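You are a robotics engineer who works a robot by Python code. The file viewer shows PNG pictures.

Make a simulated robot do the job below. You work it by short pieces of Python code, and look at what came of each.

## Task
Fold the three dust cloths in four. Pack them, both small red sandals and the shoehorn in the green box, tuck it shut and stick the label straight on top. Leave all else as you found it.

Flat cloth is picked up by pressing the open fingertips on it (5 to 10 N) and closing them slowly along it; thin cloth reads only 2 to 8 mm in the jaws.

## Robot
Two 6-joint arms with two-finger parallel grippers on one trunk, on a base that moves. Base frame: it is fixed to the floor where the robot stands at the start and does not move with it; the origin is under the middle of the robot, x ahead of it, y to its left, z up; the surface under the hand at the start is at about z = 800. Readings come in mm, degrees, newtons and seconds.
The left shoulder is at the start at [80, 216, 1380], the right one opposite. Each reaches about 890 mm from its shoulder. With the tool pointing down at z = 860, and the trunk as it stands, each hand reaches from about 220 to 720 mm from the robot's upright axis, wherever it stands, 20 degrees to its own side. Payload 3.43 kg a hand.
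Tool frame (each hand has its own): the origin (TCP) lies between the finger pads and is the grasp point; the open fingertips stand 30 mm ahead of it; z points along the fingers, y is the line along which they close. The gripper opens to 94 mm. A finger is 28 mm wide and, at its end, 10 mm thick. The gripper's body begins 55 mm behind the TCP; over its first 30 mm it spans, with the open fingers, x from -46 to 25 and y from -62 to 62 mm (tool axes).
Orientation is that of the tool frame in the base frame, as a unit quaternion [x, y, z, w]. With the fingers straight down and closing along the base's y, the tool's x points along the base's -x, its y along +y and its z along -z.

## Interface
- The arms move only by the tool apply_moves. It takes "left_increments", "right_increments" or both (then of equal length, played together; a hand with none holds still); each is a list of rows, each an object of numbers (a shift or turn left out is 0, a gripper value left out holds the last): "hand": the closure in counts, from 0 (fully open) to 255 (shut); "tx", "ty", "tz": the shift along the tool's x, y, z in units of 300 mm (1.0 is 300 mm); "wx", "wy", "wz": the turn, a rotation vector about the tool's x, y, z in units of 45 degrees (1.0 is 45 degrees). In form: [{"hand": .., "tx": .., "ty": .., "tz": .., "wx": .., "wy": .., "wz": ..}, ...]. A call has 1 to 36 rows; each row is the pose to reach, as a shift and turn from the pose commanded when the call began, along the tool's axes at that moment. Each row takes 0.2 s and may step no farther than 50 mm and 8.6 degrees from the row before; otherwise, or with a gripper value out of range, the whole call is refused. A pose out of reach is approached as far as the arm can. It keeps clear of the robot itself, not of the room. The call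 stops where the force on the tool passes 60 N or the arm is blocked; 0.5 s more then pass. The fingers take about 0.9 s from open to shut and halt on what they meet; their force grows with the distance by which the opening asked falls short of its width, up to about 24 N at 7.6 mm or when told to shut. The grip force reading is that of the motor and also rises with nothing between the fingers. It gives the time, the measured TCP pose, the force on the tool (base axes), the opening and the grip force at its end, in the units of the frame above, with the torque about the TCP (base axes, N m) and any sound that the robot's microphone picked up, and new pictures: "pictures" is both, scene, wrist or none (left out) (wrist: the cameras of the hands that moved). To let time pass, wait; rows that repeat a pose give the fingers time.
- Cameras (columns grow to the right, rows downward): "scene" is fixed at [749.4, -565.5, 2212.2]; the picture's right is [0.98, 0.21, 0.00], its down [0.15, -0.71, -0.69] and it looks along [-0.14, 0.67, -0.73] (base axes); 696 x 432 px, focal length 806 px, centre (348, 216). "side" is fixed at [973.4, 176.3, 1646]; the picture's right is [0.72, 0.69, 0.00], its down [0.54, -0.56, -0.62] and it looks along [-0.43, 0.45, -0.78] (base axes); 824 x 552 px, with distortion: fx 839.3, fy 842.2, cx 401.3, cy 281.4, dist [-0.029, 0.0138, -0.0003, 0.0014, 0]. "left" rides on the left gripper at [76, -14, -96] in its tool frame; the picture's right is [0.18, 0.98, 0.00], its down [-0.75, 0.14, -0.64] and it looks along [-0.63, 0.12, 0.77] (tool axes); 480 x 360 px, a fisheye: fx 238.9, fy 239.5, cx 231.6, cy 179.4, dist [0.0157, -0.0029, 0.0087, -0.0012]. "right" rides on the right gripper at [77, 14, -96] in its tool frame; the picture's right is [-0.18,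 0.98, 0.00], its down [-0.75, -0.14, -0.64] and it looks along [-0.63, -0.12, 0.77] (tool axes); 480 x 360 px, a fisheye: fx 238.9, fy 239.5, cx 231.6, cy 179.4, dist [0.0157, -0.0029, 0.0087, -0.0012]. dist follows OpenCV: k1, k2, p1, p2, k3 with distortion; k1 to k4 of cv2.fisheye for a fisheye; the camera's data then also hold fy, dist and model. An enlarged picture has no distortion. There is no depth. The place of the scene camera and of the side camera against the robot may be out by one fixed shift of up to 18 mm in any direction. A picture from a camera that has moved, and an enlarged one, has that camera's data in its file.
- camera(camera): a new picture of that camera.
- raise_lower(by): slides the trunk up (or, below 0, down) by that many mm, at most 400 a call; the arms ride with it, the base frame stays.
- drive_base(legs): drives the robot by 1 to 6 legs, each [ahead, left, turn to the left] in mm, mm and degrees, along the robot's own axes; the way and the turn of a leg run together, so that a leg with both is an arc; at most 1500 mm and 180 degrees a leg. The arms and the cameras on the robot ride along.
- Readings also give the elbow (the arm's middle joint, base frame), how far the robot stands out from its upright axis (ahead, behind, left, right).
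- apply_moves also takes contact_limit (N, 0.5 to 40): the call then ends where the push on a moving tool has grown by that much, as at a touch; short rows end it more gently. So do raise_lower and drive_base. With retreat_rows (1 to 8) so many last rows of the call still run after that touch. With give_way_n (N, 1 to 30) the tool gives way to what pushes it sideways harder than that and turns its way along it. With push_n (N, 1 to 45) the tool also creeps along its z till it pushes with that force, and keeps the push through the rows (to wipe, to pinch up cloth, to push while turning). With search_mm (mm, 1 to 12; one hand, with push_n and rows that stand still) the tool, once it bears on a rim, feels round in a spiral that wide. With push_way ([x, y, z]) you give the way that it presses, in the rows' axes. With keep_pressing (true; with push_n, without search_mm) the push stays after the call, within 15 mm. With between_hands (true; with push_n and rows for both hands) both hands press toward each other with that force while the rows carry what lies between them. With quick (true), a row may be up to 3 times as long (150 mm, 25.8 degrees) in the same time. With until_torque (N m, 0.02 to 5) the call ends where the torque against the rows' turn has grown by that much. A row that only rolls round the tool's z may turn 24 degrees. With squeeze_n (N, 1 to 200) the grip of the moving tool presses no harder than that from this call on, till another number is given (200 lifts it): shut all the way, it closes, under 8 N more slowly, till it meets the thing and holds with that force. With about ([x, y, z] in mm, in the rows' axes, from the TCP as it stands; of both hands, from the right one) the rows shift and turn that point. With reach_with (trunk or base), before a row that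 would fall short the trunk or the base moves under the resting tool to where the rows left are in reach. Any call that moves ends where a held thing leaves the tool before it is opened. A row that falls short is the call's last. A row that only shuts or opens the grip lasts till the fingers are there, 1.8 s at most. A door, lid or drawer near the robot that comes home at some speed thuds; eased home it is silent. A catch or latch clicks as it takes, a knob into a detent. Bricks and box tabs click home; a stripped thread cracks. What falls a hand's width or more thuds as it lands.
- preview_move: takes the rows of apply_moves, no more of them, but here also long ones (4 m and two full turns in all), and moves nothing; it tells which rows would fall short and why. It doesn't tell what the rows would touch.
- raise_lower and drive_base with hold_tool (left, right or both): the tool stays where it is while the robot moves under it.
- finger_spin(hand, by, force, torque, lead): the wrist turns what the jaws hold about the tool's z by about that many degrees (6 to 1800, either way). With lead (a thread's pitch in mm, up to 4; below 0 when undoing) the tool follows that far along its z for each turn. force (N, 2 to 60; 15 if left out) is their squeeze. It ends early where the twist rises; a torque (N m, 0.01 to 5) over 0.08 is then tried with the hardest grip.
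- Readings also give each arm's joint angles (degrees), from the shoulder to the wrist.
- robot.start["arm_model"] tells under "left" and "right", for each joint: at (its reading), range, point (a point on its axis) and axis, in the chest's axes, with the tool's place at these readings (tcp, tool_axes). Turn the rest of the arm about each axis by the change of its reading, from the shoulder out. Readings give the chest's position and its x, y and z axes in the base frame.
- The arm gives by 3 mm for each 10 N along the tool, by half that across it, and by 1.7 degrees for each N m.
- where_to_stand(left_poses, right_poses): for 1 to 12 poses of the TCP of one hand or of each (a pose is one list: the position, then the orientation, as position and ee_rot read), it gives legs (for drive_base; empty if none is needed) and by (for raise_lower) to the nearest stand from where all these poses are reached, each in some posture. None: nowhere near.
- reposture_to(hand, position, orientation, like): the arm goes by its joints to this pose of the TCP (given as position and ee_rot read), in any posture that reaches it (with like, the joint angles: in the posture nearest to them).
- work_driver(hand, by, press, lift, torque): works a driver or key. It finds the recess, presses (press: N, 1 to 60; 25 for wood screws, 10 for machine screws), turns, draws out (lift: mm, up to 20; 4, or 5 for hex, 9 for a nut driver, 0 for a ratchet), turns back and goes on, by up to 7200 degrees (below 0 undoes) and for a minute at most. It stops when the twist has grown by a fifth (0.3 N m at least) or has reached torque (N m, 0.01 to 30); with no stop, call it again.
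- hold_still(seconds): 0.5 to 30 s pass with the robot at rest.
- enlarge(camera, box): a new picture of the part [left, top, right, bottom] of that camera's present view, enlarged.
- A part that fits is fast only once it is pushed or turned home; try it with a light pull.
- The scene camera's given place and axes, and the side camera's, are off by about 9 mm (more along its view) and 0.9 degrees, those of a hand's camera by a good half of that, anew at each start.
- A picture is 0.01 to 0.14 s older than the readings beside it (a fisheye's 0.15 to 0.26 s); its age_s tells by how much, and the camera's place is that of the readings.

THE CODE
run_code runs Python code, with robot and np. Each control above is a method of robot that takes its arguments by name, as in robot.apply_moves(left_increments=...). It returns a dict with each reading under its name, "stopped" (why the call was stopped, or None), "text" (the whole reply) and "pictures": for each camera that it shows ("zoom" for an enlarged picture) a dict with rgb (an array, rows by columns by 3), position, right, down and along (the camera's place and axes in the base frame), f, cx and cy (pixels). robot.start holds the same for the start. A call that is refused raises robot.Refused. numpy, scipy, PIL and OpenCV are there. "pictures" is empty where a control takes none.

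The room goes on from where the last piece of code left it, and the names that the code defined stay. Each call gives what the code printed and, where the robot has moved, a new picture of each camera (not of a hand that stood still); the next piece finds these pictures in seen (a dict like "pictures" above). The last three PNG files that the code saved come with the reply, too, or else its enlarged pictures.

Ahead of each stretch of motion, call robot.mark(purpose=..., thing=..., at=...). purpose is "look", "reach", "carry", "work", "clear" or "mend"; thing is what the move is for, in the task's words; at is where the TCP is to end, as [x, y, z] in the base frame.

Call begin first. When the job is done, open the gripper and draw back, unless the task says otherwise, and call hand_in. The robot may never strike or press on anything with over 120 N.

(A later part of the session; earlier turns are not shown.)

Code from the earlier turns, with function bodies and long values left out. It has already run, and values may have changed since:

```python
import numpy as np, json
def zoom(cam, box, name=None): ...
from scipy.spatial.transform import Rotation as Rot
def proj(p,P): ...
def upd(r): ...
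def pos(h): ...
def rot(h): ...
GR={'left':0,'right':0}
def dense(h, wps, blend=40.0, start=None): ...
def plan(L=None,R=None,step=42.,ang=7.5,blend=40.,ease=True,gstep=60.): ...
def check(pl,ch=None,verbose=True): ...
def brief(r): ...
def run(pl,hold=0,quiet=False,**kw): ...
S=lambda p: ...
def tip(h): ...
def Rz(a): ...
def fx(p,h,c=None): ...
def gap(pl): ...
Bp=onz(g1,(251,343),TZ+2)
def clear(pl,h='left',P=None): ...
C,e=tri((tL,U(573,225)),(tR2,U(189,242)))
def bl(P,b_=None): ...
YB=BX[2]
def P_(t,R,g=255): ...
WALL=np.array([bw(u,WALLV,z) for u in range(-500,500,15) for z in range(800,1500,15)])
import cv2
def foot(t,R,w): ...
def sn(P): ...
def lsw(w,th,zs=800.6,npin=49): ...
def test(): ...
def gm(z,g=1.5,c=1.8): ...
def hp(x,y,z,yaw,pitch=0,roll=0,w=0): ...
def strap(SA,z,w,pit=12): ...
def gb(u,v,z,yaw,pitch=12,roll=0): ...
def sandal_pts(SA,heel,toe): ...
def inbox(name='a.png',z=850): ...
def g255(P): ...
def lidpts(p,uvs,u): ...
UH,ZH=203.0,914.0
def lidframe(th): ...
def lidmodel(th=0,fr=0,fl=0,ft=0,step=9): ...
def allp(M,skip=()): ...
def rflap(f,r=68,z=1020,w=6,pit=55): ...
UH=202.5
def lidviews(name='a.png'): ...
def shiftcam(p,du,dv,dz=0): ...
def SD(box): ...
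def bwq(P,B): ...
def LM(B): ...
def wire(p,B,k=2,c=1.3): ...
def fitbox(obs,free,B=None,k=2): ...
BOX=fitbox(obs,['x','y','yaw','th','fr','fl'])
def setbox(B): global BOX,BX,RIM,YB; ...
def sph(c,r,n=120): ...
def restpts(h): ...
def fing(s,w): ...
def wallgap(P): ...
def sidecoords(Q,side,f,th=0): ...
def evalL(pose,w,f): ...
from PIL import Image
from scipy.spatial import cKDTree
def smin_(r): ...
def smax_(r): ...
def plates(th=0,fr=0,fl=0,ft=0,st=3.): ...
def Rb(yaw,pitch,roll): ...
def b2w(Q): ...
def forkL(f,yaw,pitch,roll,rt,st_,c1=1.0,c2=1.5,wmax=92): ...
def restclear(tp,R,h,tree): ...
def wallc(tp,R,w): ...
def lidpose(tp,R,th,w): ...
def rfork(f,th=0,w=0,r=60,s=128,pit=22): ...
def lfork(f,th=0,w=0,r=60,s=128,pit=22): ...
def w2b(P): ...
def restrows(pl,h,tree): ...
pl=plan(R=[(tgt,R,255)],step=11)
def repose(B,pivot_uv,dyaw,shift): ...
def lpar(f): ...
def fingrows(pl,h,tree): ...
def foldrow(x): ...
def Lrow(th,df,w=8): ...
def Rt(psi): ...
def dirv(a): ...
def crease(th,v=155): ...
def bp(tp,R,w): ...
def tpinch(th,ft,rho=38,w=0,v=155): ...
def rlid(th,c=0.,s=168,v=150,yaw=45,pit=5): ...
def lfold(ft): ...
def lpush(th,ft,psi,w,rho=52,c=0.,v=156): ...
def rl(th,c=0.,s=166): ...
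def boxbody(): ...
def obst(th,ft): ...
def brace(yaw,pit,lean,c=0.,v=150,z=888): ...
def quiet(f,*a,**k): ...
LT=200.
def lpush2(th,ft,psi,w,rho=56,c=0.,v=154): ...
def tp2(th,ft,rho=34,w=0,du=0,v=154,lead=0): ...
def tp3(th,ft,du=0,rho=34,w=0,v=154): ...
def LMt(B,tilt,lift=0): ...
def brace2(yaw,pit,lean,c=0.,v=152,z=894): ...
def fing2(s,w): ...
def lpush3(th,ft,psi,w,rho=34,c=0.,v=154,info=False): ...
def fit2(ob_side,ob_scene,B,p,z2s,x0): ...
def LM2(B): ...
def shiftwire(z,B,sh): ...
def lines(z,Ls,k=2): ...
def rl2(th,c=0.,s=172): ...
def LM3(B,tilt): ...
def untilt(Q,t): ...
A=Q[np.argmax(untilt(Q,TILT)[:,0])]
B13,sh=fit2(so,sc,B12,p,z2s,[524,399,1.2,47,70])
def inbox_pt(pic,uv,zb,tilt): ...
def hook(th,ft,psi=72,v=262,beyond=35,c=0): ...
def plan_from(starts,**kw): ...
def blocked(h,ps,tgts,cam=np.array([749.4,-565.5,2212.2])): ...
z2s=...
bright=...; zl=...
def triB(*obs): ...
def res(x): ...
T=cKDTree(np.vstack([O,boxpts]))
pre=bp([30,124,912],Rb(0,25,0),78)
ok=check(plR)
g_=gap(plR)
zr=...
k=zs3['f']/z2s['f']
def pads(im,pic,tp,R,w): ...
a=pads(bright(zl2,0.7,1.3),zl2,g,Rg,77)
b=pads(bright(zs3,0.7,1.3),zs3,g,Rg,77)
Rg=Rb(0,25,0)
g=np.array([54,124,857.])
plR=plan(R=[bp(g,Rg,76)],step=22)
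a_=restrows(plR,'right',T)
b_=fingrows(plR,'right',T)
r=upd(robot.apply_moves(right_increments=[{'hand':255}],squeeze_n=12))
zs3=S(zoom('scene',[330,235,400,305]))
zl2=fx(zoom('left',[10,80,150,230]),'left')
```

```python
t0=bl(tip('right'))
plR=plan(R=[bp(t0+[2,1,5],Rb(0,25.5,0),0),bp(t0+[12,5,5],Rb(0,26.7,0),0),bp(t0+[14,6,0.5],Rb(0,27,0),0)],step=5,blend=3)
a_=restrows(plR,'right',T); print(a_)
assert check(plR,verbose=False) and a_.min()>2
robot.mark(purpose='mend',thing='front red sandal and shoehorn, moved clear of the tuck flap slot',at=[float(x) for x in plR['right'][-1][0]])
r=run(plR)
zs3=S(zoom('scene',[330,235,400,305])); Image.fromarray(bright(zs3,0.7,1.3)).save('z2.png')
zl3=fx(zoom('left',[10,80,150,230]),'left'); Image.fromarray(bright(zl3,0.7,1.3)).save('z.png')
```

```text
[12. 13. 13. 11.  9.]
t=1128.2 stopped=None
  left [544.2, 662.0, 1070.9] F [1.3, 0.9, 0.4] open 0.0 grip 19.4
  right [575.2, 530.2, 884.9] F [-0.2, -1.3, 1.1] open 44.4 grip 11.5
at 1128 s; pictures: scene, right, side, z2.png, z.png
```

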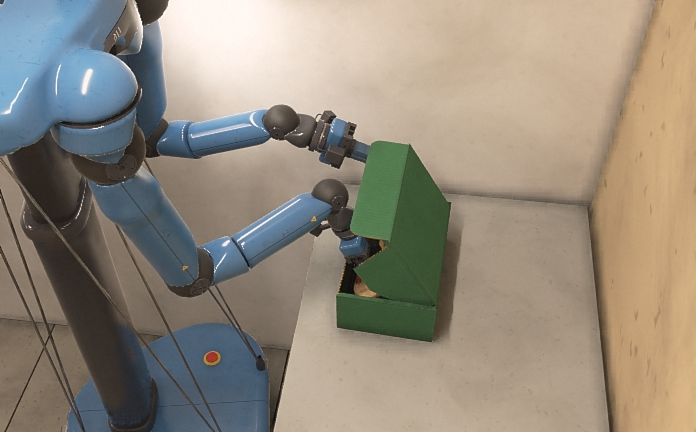

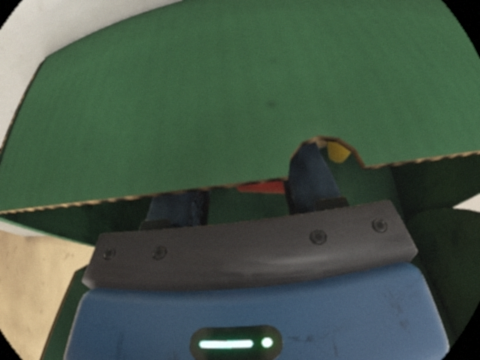

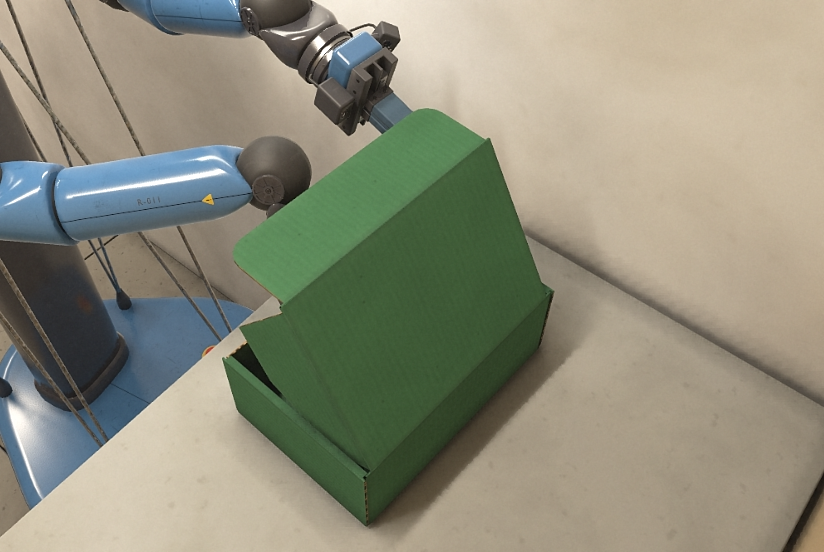

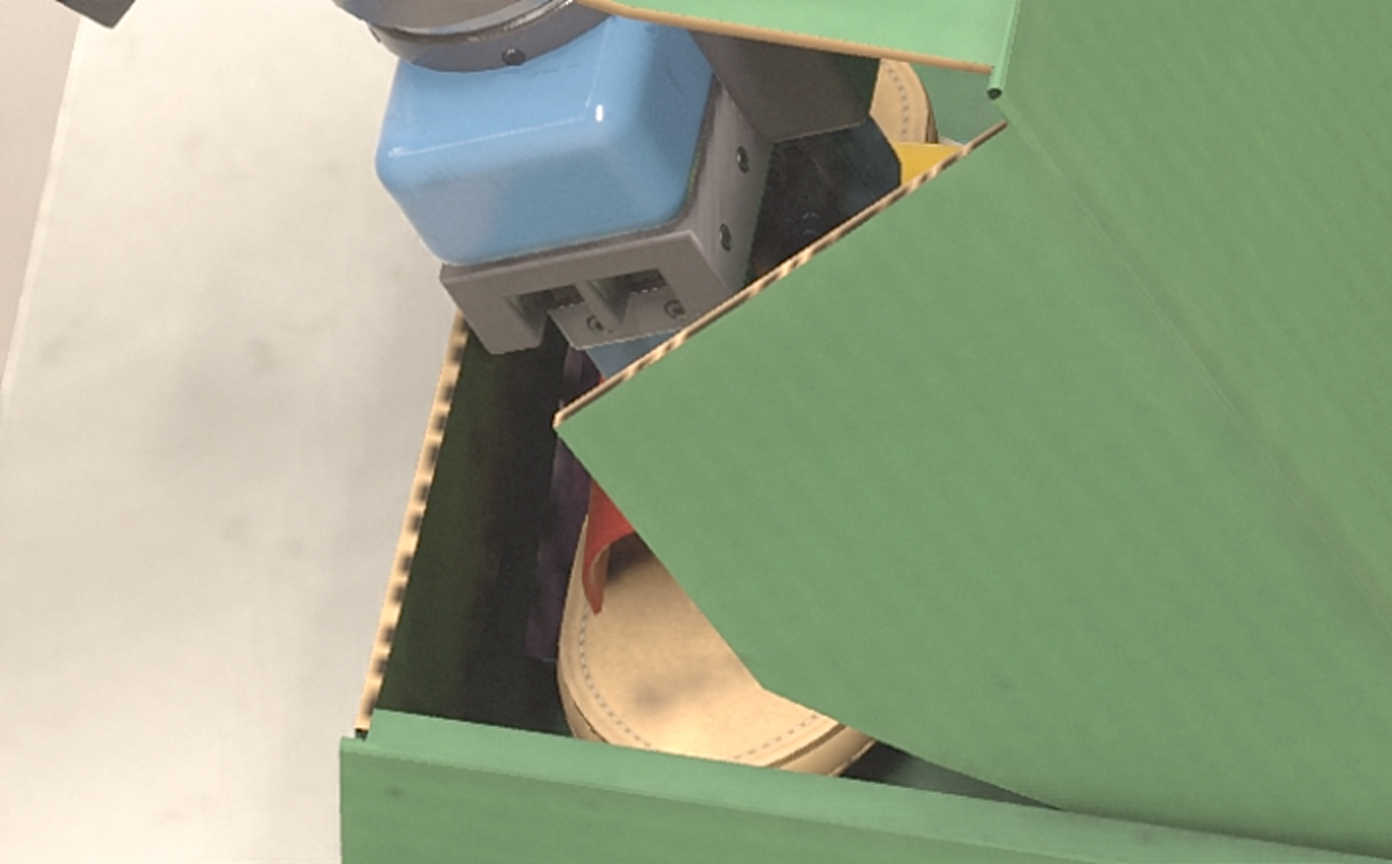

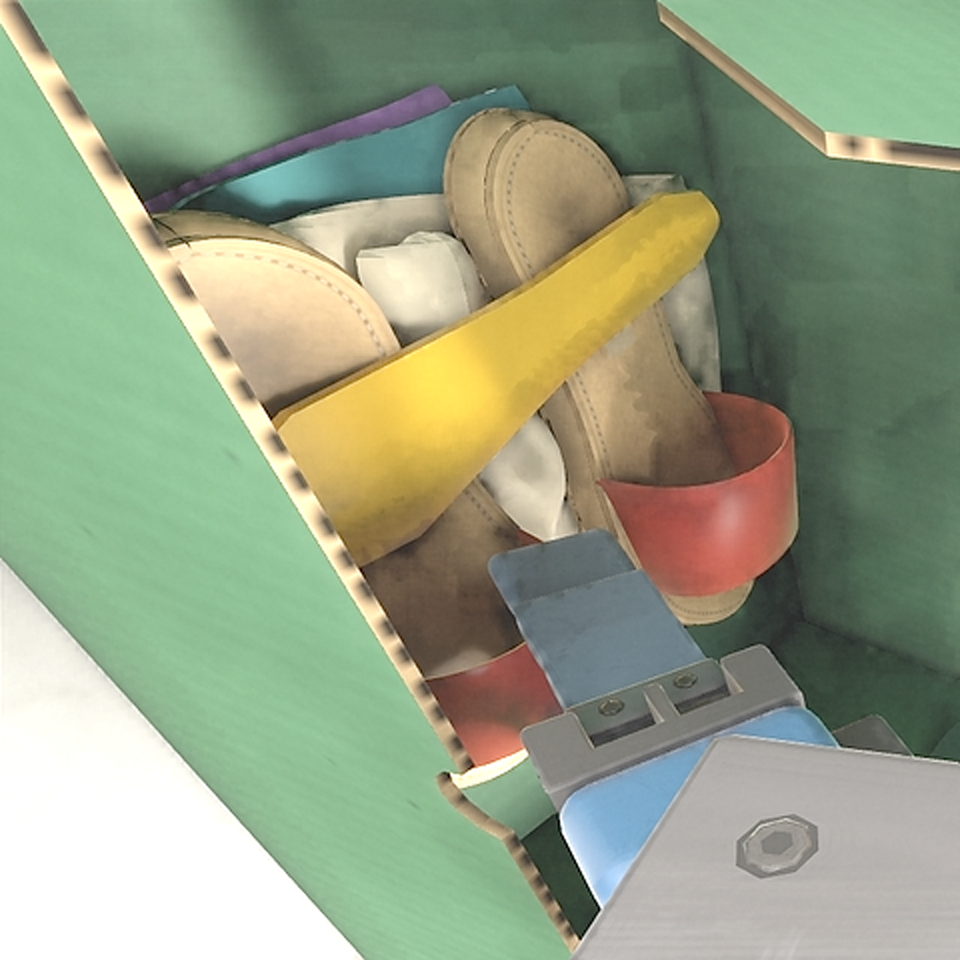

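```python
t0=bl(tip('right')); R0=Rz(-YB)@rot('right')
plR=plan(R=[bp(t0,R0,58),bp(t0-R0[:,2]*30+[-4,0,0],R0,62),bp([18,122,938],Rb(0,27,0),50),bp([-20,60,965],Rb(10,27,0),30),bp([-20,-75,965],Rb(28,24,0),0)],step=36,blend=25,gstep=30)
ok=check(plR); g_=gap(plR); a_=restrows(plR,'right',T); b_=fingrows(plR,'right',T); print(a_,b_)
if ok and g_>15 and a_.min()>5 and b_.min()>7:
    robot.mark(purpose='clear',thing='front red sandal',at=[float(x) for x in plR['right'][-1][0]])
    r=run(plR,squeeze_n=200)
    zs3=S(zoom('scene',[330,235,400,305])); k=zs3['f']/z2s['f']; zs3['cx']+=sh[0]/2*k; zs3['cy']+=sh[1]/2*k; Image.fromarray(bright(zs3,0.6,1.5)).save('z2.png')
    zl3=fx(zoom('left',[10,80,150,230]),'left'); Image.fromarray(bright(zl3,0.7,1.3)).save('z.png')
```

```text
right 15 rows; worst ik err 0.0 
   qmin [-34.05 -16.91   0.    92.89 -20.01 -98.36 -16.65] qmax [  6.03   7.05   0.   138.12   7.81 -80.72  44.58] 
   qend [  6.03 -16.91   0.   138.12   7.81 -98.36 -16.65]
least gap between arms 24 (parts 5,3) at row 7
[ 9.  9.  9.  9.  9. 13. 22. 22. 23. 31. 35. 37. 46. 65. 76.] [17. 17. 17. 17. 17. 16. 13. 11. 24. 40. 42. 43. 53. 71. 83.]
t=1132.7 stopped=None
  left [544.4, 662.2, 1070.7] F [0.0, 0.8, 0.3] open 0.0 grip 19.1
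  right [493.0, 318.7, 991.2] F [0.8, 0.4, 0.0] open 0.0 grip 19.3
at 1133 s; pictures: scene, right, side, z2.png, z.png
```

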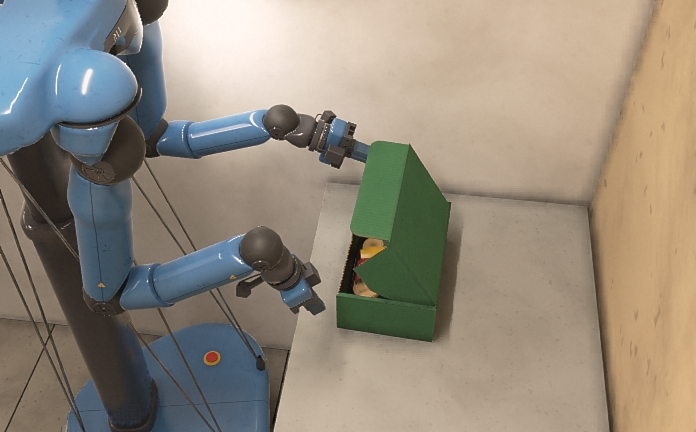

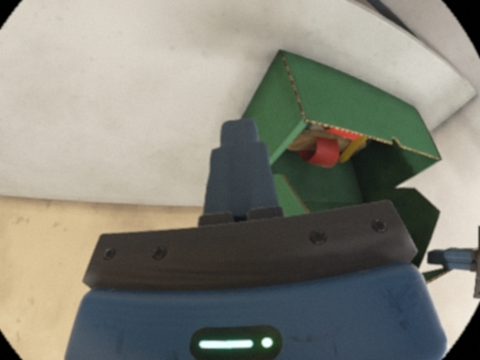

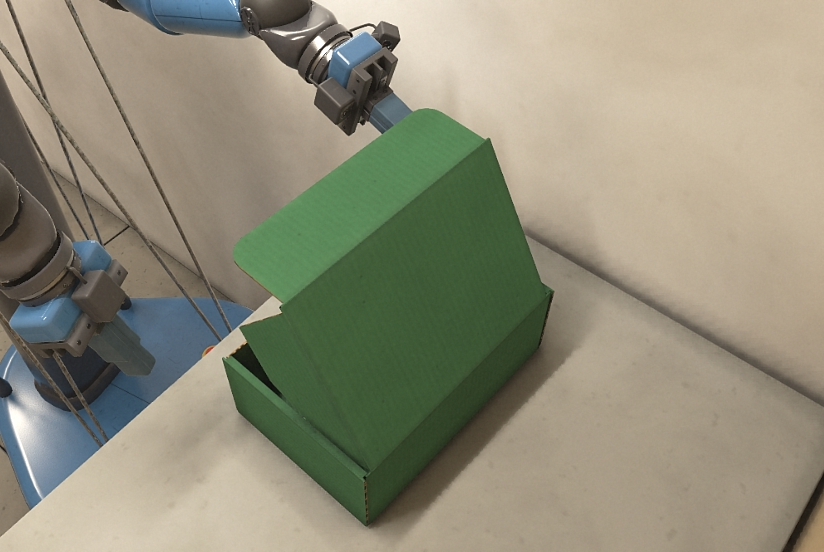

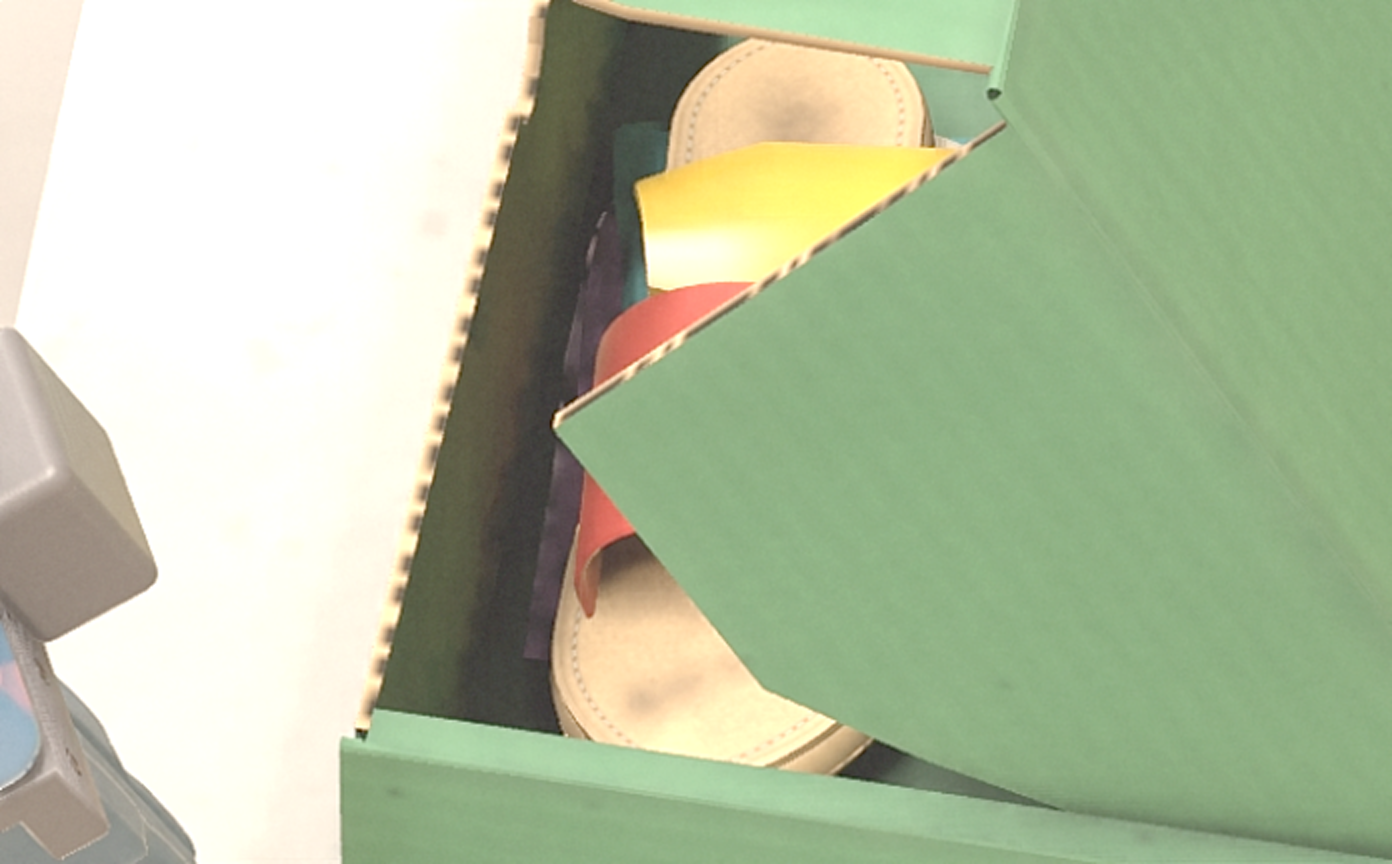

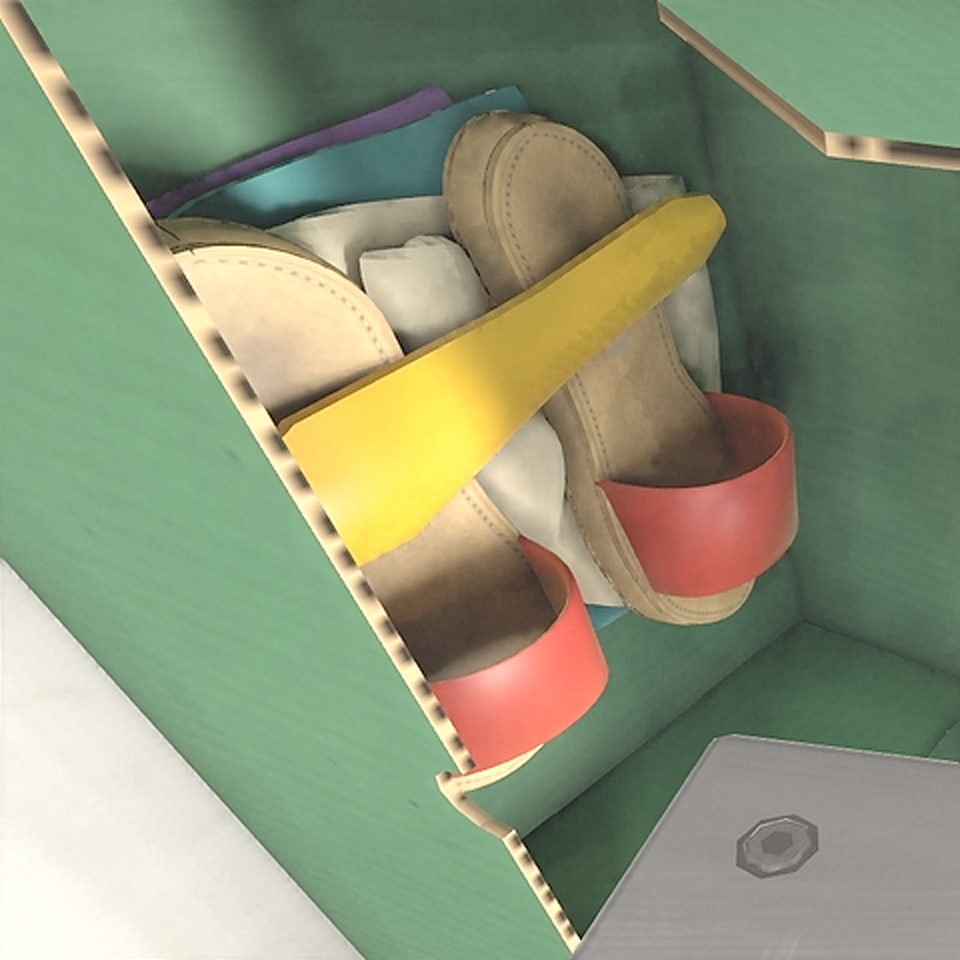

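```python
E=crease(42,262)+76*dirv(42+68)
Lw=[hook(40,66),bp(E+[-32,-10,-14],Rt(68),10),bp([-30,185,1040],Rt(64),45),lpush3(38,70,63,55,rho=42,c=14)]
Rw=[bp([60,-100,960],Rb(35,22,0),0),bp([140,-100,950],Rb(42,20,0),0),bp([205,-70,935],Rb(50,19,0),0),bp([238,0,925],Rot.from_euler('y',10,degrees=True).as_matrix()@Rb(58,18,0),0)]
plJ=plan(L=Lw,R=Rw,step=30,blend=22)
ok=check(plJ); g_=gap(plJ); c_=clear(plJ,'left',WALL)
for th_,ft_ in ((33,69),(42,70)):
    O=obst(th_,ft_); T=cKDTree(O); print(th_); print(restrows(plJ,'left',T),fingrows(plJ,'left',T),restrows(plJ,'right',T),fingrows(plJ,'right',T),sep='\n'); clear(plJ,'right',b2w(O[O[:,2]>950]))
```

```text
left 12 rows; worst ik err 0.0 
   qmin [-38.97 -26.65   0.   123.67 -25.33 -59.37 -89.05] qmax [-15.31 -10.61   0.   134.36  -1.12 -33.15 -64.41] 
   qend [-38.97 -10.61   0.   128.22 -25.21 -59.37 -64.94]
right 12 rows; worst ik err 0.0 
   qmin [   5.46  -14.8     0.     61.72    9.4  -103.45  -45.37] qmax [ 14.66  37.32   0.   136.14  15.12 -96.54 -19.36] 
   qend [  5.46  37.32   0.    61.72  15.12 -96.54 -45.37]
least gap between arms 160 (parts 5,1) at row 11
left arm to obstacle: 64 (part 0, row 7)
33
[ 52.  56.  61.  74.  93. 111. 118. 118. 112.  98.  83.  75.]
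[-1. -1. 13. 27. 38. 48. 48. 39. 28. 13.  4.  5.]
[61. 50. 52. 58. 53. 53. 46. 41. 40. 36. 33. 33.]
[82. 81. 87. 91. 92. 91. 82. 69. 52. 34. 24. 22.]
right arm to obstacle: 30 (part 4, row 10)
42
[ 42.  46.  51.  64.  85. 103. 112. 112. 107.  94.  78.  71.]
[-0. -1. -1. -1.  0. 19. 27. 28. 29. 18.  6.  2.]
[53. 50. 53. 56. 53. 55. 54. 54. 53. 49. 46. 46.]
[77. 81. 87. 91. 92. 91. 82. 69. 52. 34. 24. 22.]
right arm to obstacle: 44 (part 4, row 9)
at 1133 s; pictures: none, as the robot has not moved
```

```python
Lw[-1]=lpush3(38,70,63,62,rho=66,c=12); Lw[-2]=bp([-42,190,1035],Rt(64),48)
plJ=plan(L=Lw,R=Rw,step=30,blend=22)
assert check(plJ,verbose=False) and gap(plJ)>20 and clear(plJ,'left',WALL)>20
robot.mark(purpose='reach',thing='front tuck flap of the green box',at=[float(x) for x in plJ['left'][-1][0]])
r=run(plJ)
Bm=dict(B13); Bm.update(th=40,ft=70)
p=SD([130,70,640,550]); Image.fromarray(wire(p,Bm)).save('w.png')
z2s=S(zoom('scene',[290,200,470,360])); Image.fromarray(shiftwire(z2s,Bm,sh)).save('z.png')
```

```text
least gap between arms 162 (parts 5,0) at row 11
left arm to obstacle: 57 (part 0, row 8)
t=1135.5 stopped=None
  left [492.1, 553.5, 1050.9] F [-0.2, 1.8, 1.5] open 61.8 grip 0.0
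  right [761.4, 396.0, 953.3] F [1.7, 0.2, 0.4] open 0.0 grip 19.5
at 1135 s; pictures: scene, right, left, side, w.png, z.png
```

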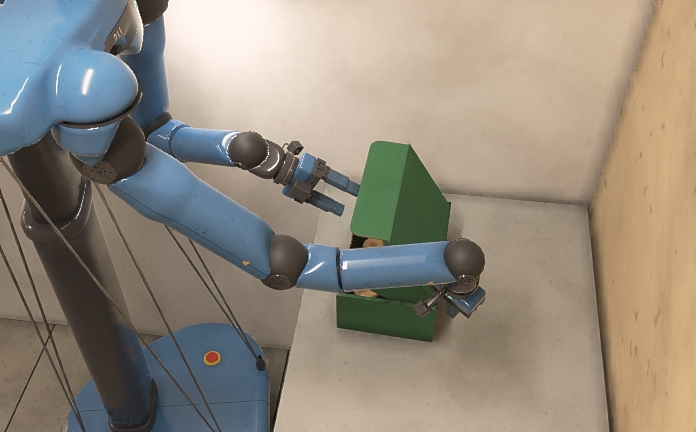

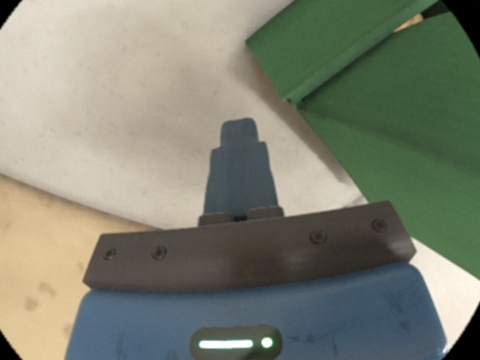

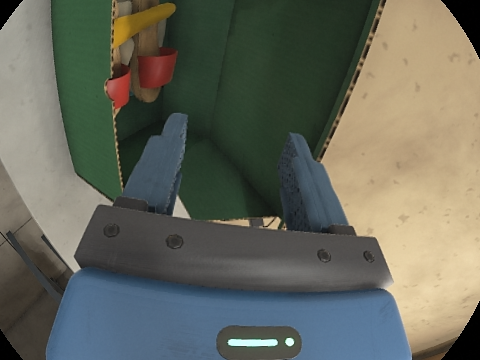

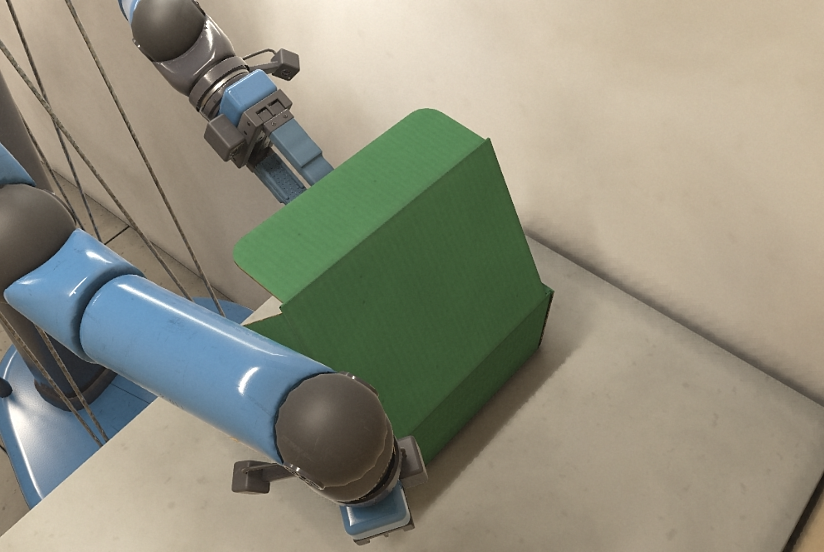

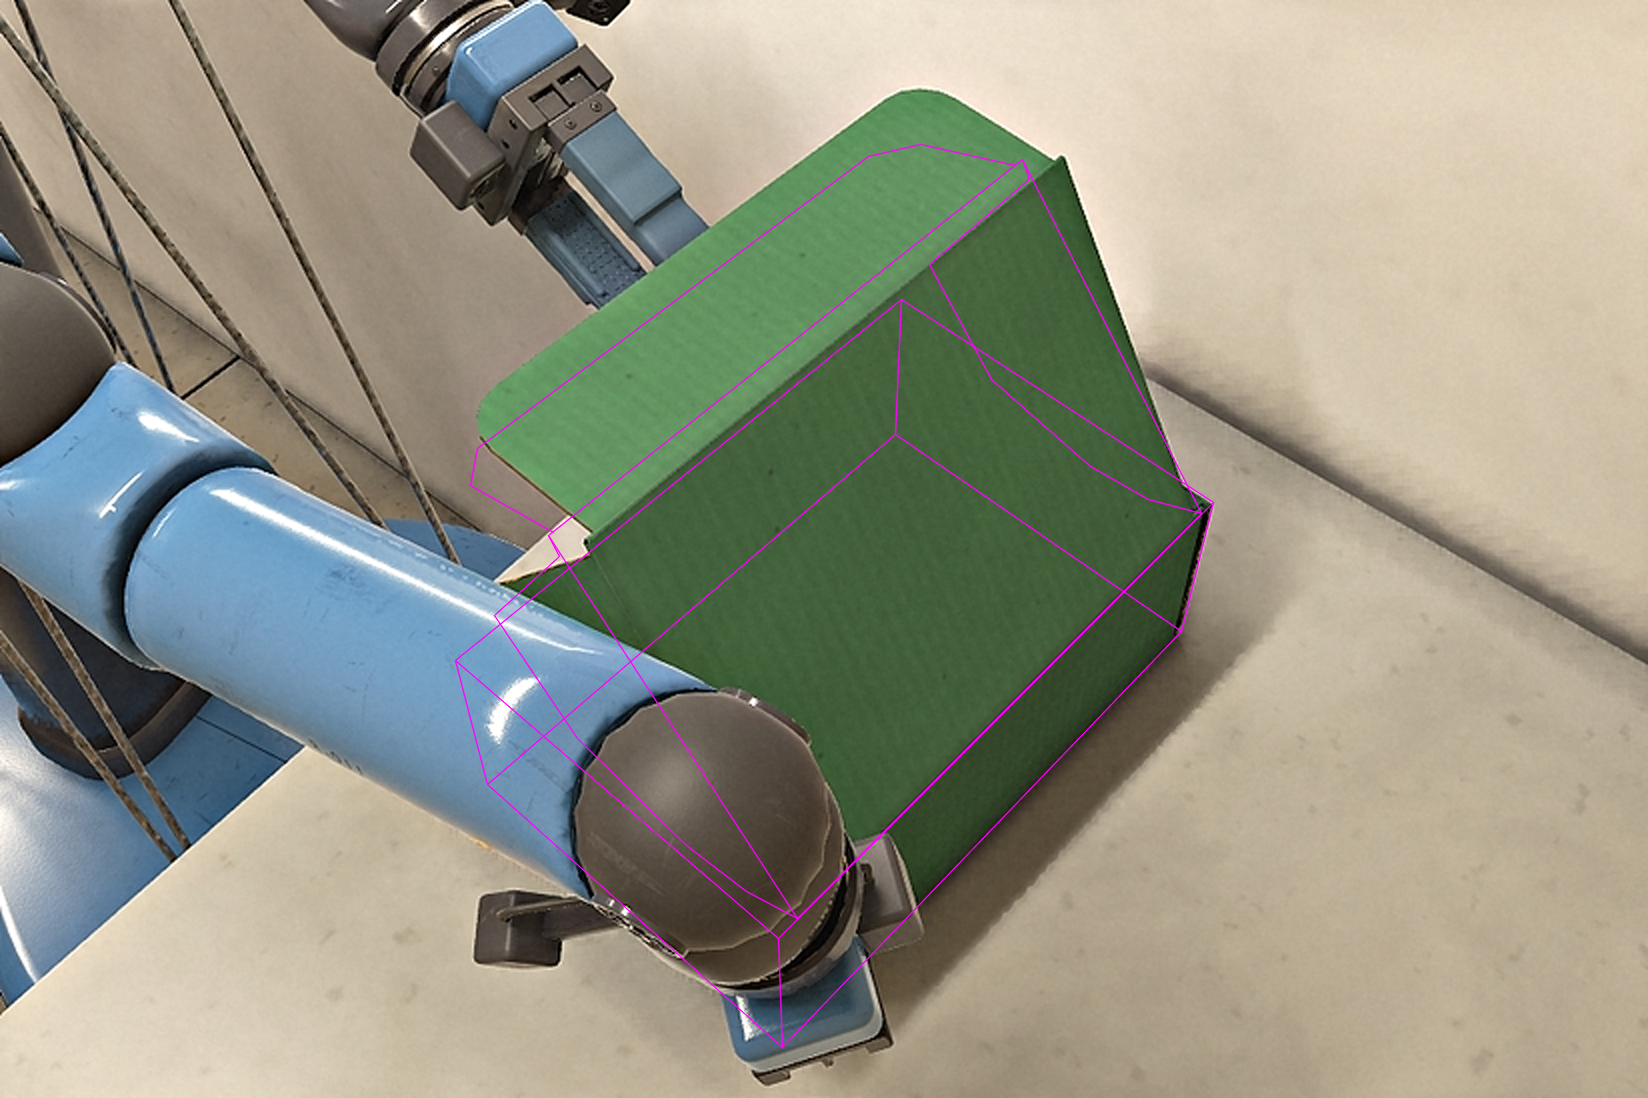

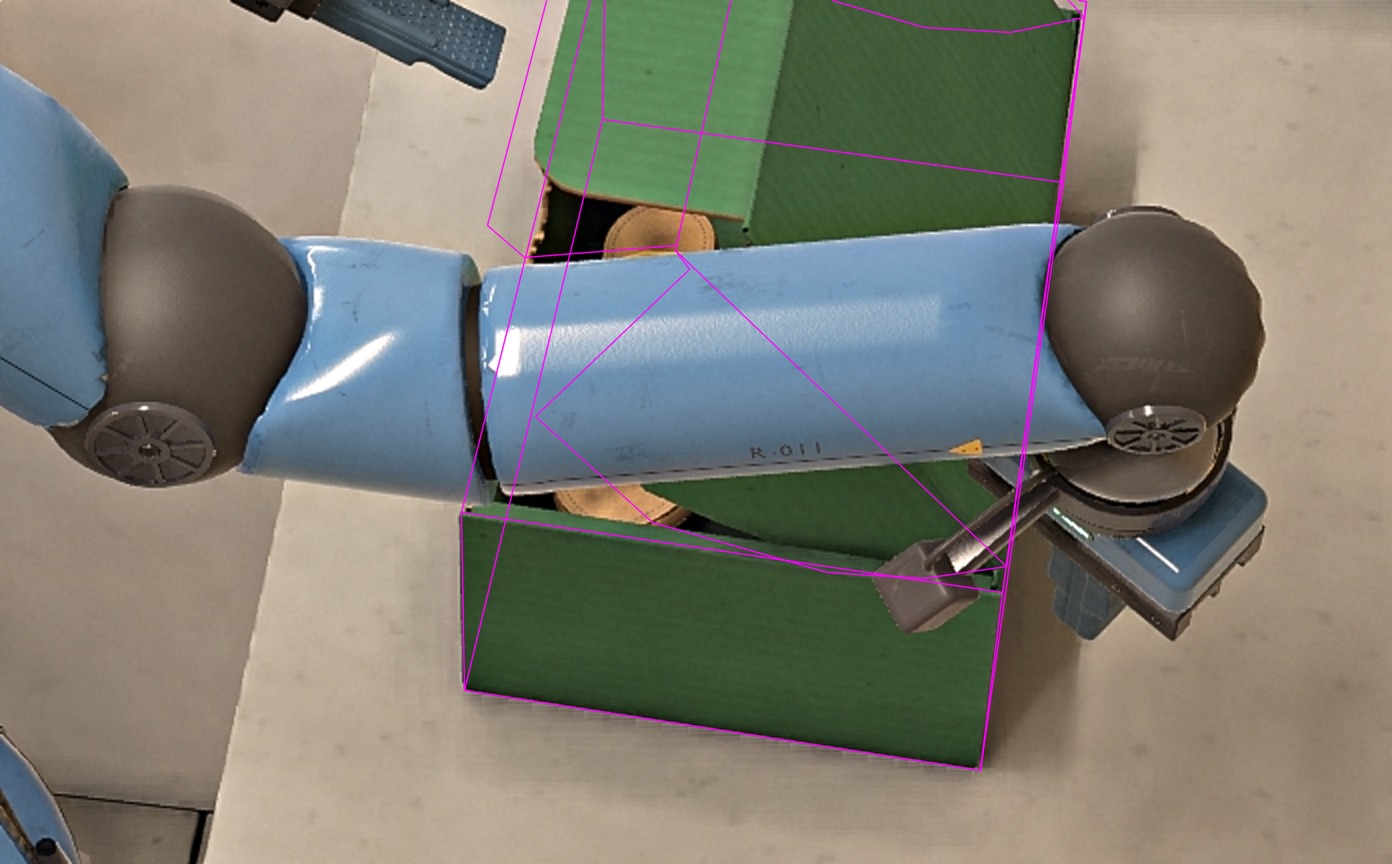

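```python
import inspect
SD([130,70,640,550])
```

```text
at 1135 s; pictures: 2529_zoom.png
```

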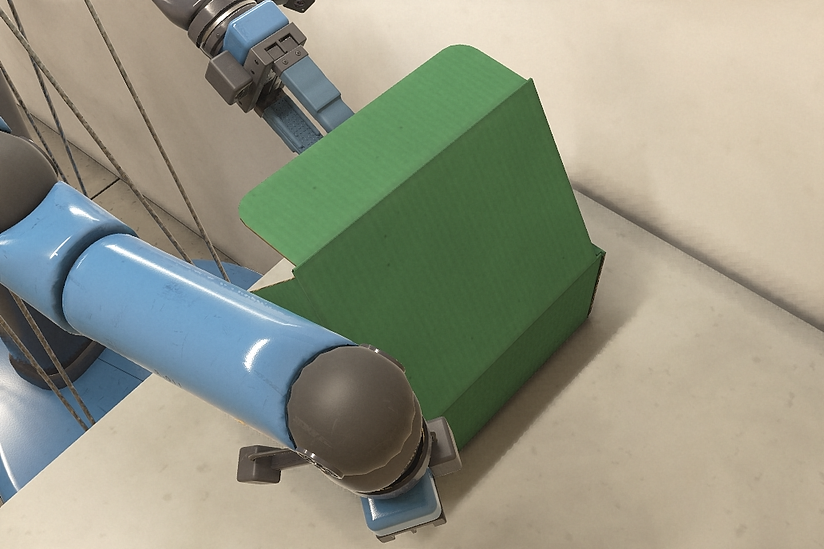

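```python
from PIL import Image
z=S(zoom('scene',[290,170,490,360]))
Bq=dict(B13); Bq.update(th=31,ft=57)
try: print(sh)
except Exception as e: print(e)
Image.fromarray(shiftwire(z,Bq,sh) if 'sh' in globals() and np.ndim(sh)==1 else wire(z,Bq)).save('a.png')
zl=fx(zoom('left',[0,0,480,360]),'left')
Image.fromarray(wire(zl,Bq)).save('b.png')
print(pos('left'),pos('right'),BOX,YB,UH,ZH,LT)
```

```text
[ -4.93 -15.56]
[ 492.1  553.5 1050.9] [761.4 396.  953.3] {'x': np.float64(523.3535444661039), 'y': np.float64(399.99675228273253), 'yaw': np.float64(0.9806732175673055), 'th': np.float64(48.582086897178165), 'fr': np.float64(88.95920744243978), 'fl': 90, 'ft': np.float64(72.70791793649552)} 0.9806732175673055 202.5 914.0 200.0
at 1135 s; pictures: a.png, b.png
```

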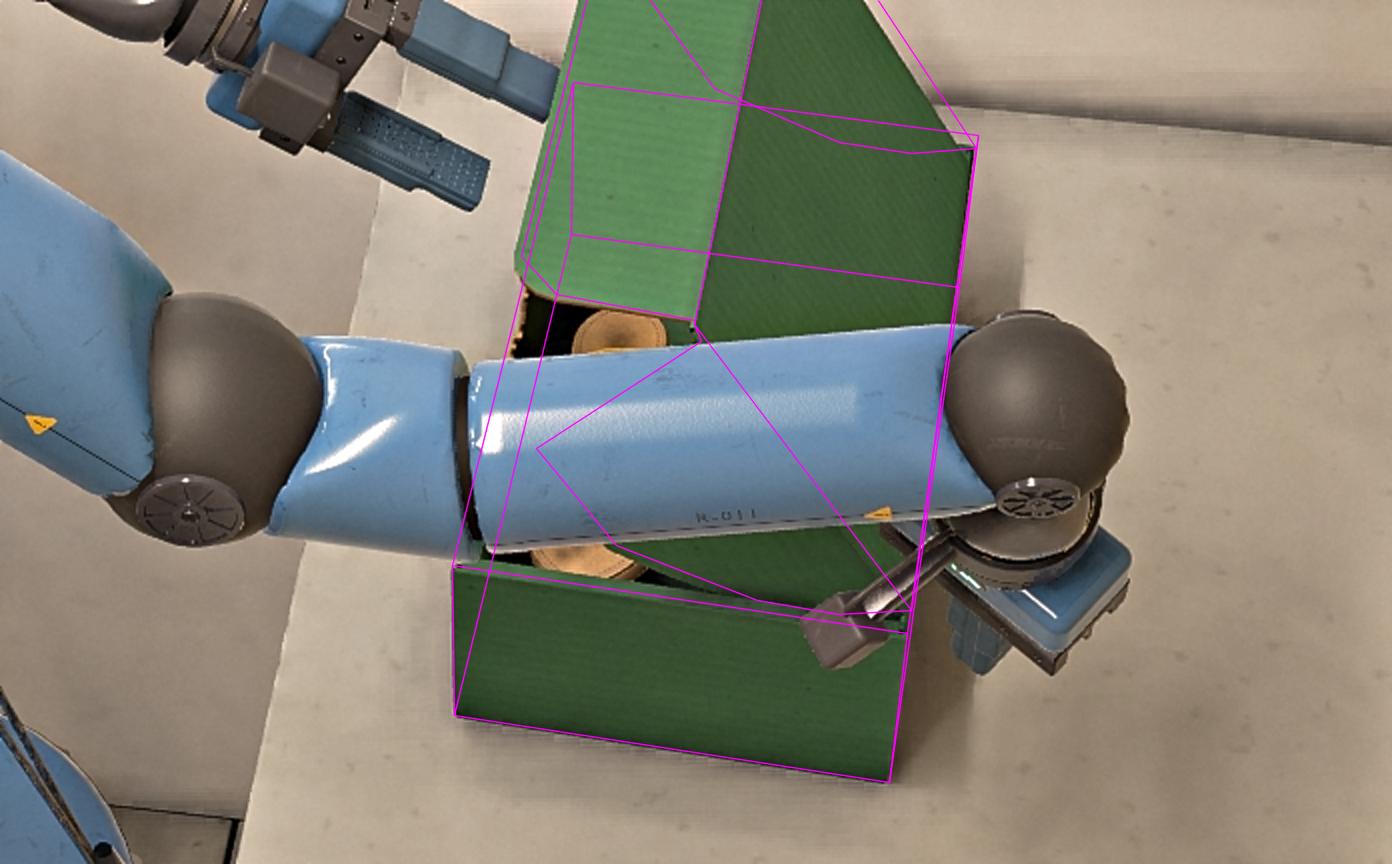

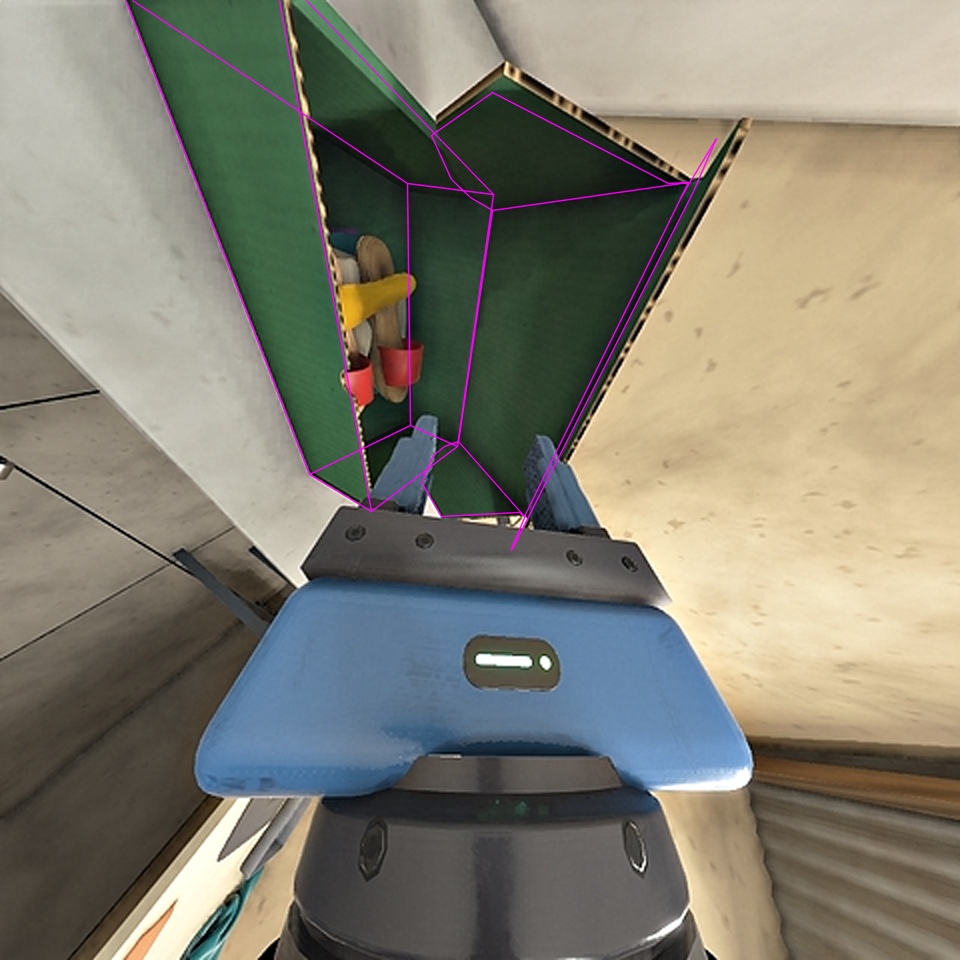

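```python
for a in [(31,57),(38,58),(45,62),(48,78),(50,90),(59,100.5),(62.6,105),(66.5,105.8),(70.5,105),(75,102)]:
    p=lpush3(*a,63,55,rho=42,c=0,v=153); print(a, w2b(p[0])[0].round(), lpush3(*a,63,55,rho=42,c=0,v=153,info=True))
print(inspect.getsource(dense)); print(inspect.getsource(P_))
p0=(pos('left'),rot('left'),GR['left'])
A=lpush3(31,57,63,56,rho=92,c=10,v=153)
Bp=lpush3(31,57,63,55,rho=46,c=10,v=153)
C=lpush3(31,57,63,55,rho=43,c=0,v=153)
D=lpush3(38,58,63,55,rho=43,c=0,v=153)
E=lpush3(46,62,63,55,rho=43,c=0,v=153)
pl=plan(L=[A,Bp,C],step=25,blend=12)
T=cKDTree(obst(31,57))
print([w2b(p)[0].round().tolist() for p,R,g in pl['left']])
print(fingrows(pl,'left',T),restrows(pl,'left',T)); check(pl); clear(pl,'left',WALL); gap(pl)
```

```text
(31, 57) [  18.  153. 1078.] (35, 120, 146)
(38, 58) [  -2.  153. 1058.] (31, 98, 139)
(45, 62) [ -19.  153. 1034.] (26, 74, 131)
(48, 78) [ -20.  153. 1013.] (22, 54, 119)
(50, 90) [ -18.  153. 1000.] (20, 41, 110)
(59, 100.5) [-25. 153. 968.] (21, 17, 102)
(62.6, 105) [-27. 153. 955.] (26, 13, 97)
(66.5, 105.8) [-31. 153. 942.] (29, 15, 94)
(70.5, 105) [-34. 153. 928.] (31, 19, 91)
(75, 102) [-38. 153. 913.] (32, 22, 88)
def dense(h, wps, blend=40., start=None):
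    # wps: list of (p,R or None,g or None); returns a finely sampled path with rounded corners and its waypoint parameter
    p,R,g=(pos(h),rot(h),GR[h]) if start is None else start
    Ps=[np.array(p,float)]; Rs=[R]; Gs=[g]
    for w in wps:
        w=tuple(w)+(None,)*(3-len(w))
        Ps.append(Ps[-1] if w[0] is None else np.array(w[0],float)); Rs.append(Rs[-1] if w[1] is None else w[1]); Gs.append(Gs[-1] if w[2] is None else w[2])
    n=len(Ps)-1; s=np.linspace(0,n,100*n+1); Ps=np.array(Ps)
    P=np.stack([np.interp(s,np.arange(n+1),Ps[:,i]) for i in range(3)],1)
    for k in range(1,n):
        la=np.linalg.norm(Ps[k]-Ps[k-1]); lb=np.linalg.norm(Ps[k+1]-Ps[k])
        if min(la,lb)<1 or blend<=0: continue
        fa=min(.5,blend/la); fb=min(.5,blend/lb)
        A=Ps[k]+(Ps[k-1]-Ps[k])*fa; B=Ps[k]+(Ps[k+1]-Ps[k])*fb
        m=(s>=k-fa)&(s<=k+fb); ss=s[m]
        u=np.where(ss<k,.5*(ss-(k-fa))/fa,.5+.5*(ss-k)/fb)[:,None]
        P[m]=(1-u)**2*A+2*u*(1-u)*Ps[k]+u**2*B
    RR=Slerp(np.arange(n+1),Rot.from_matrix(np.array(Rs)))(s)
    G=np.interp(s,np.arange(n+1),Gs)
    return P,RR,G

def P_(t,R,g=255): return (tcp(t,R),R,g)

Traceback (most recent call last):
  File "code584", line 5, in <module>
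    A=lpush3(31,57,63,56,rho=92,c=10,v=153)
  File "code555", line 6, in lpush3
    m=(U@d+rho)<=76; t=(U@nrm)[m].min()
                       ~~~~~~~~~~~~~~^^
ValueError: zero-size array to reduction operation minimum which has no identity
at 1135 s; pictures: none, as the robot has not moved
```

```python
Bp=lpush3(31,57,63,55,rho=47,c=9,v=153)
C=lpush3(31,57,63,55,rho=43,c=0,v=153)
A=(np.array([pos('left')[0]-5,Bp[0][1],Bp[0][2]+1]),Bp[1],Bp[2])
pl=plan(L=[A,Bp,C],step=25,blend=12)
T=cKDTree(obst(31,57))
print([w2b(p)[0].round().tolist() for p,R,g in pl['left']])
print(fingrows(pl,'left',T),restrows(pl,'left',T)); check(pl); clear(pl,'left',WALL); gap(pl)
```

```text
[[-30.0, 154.0, 1062.0], [-31.0, 154.0, 1083.0], [-11.0, 153.0, 1087.0], [11.0, 153.0, 1086.0], [17.0, 153.0, 1078.0]]
[ 9. 17. 10. 10.  2.] [ 91. 102.  85.  65.  56.]
left 5 rows; worst ik err 0.0 
   qmin [-41.58 -14.42   0.   127.06 -27.9  -64.07 -68.17] qmax [-37.35  -6.3    0.   134.42 -22.96 -59.85 -61.99] 
   qend [-37.35  -6.3    0.   127.06 -22.96 -61.69 -67.9 ]
left arm to obstacle: 77 (part 0, row 0)
least gap between arms 153 (parts 5,1) at row 4
at 1135 s; pictures: none, as the robot has not moved
```

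```python
robot.mark(purpose='reach',thing='tuck flap of the green box',at=[float(x) for x in C[0]])
r=run(pl)
D=lpush3(38,58,63,55,rho=43,c=0,v=153)
E=lpush3(47,63,63,55,rho=43,c=0,v=153)
pl=plan(L=[D,E],step=12,blend=10)
robot.mark(purpose='work',thing='lid of the green box',at=[float(x) for x in E[0]])
r=run(pl,contact_limit=10)
def look(th,ft,B=None,box=[290,170,490,360]):
    B=dict(B13 if B is None else B); B.update(th=th,ft=ft)
    z=S(zoom('scene',box)); Image.fromarray(shiftwire(z,B,sh)).save('a.png')
    zl=fx(zoom('left',[0,0,480,360]),'left'); Image.fromarray(wire(zl,B)).save('b.png')
    zs=SD([130,70,640,550]); Image.fromarray(wire(zs,B)).save('c.png')
    return z,zl,zs
_=look(47,63)
```

```text
t=1137.1 stopped=None
  left [538.8, 553.4, 1077.1] F [-0.5, 2.1, 1.2] open 54.9 grip 0.0
  right [761.2, 395.8, 953.6] F [1.8, -1.6, 0.7] open 0.0 grip 18.8
t=1140.2 stopped=None
  left [497.3, 552.0, 1025.8] F [0.4, 1.0, 1.6] open 55.2 grip 0.0
  right [761.1, 395.8, 953.8] F [2.1, -1.5, 0.5] open 0.0 grip 19.4
at 1140 s; pictures: scene, left, side, a.png, b.png, c.png
```

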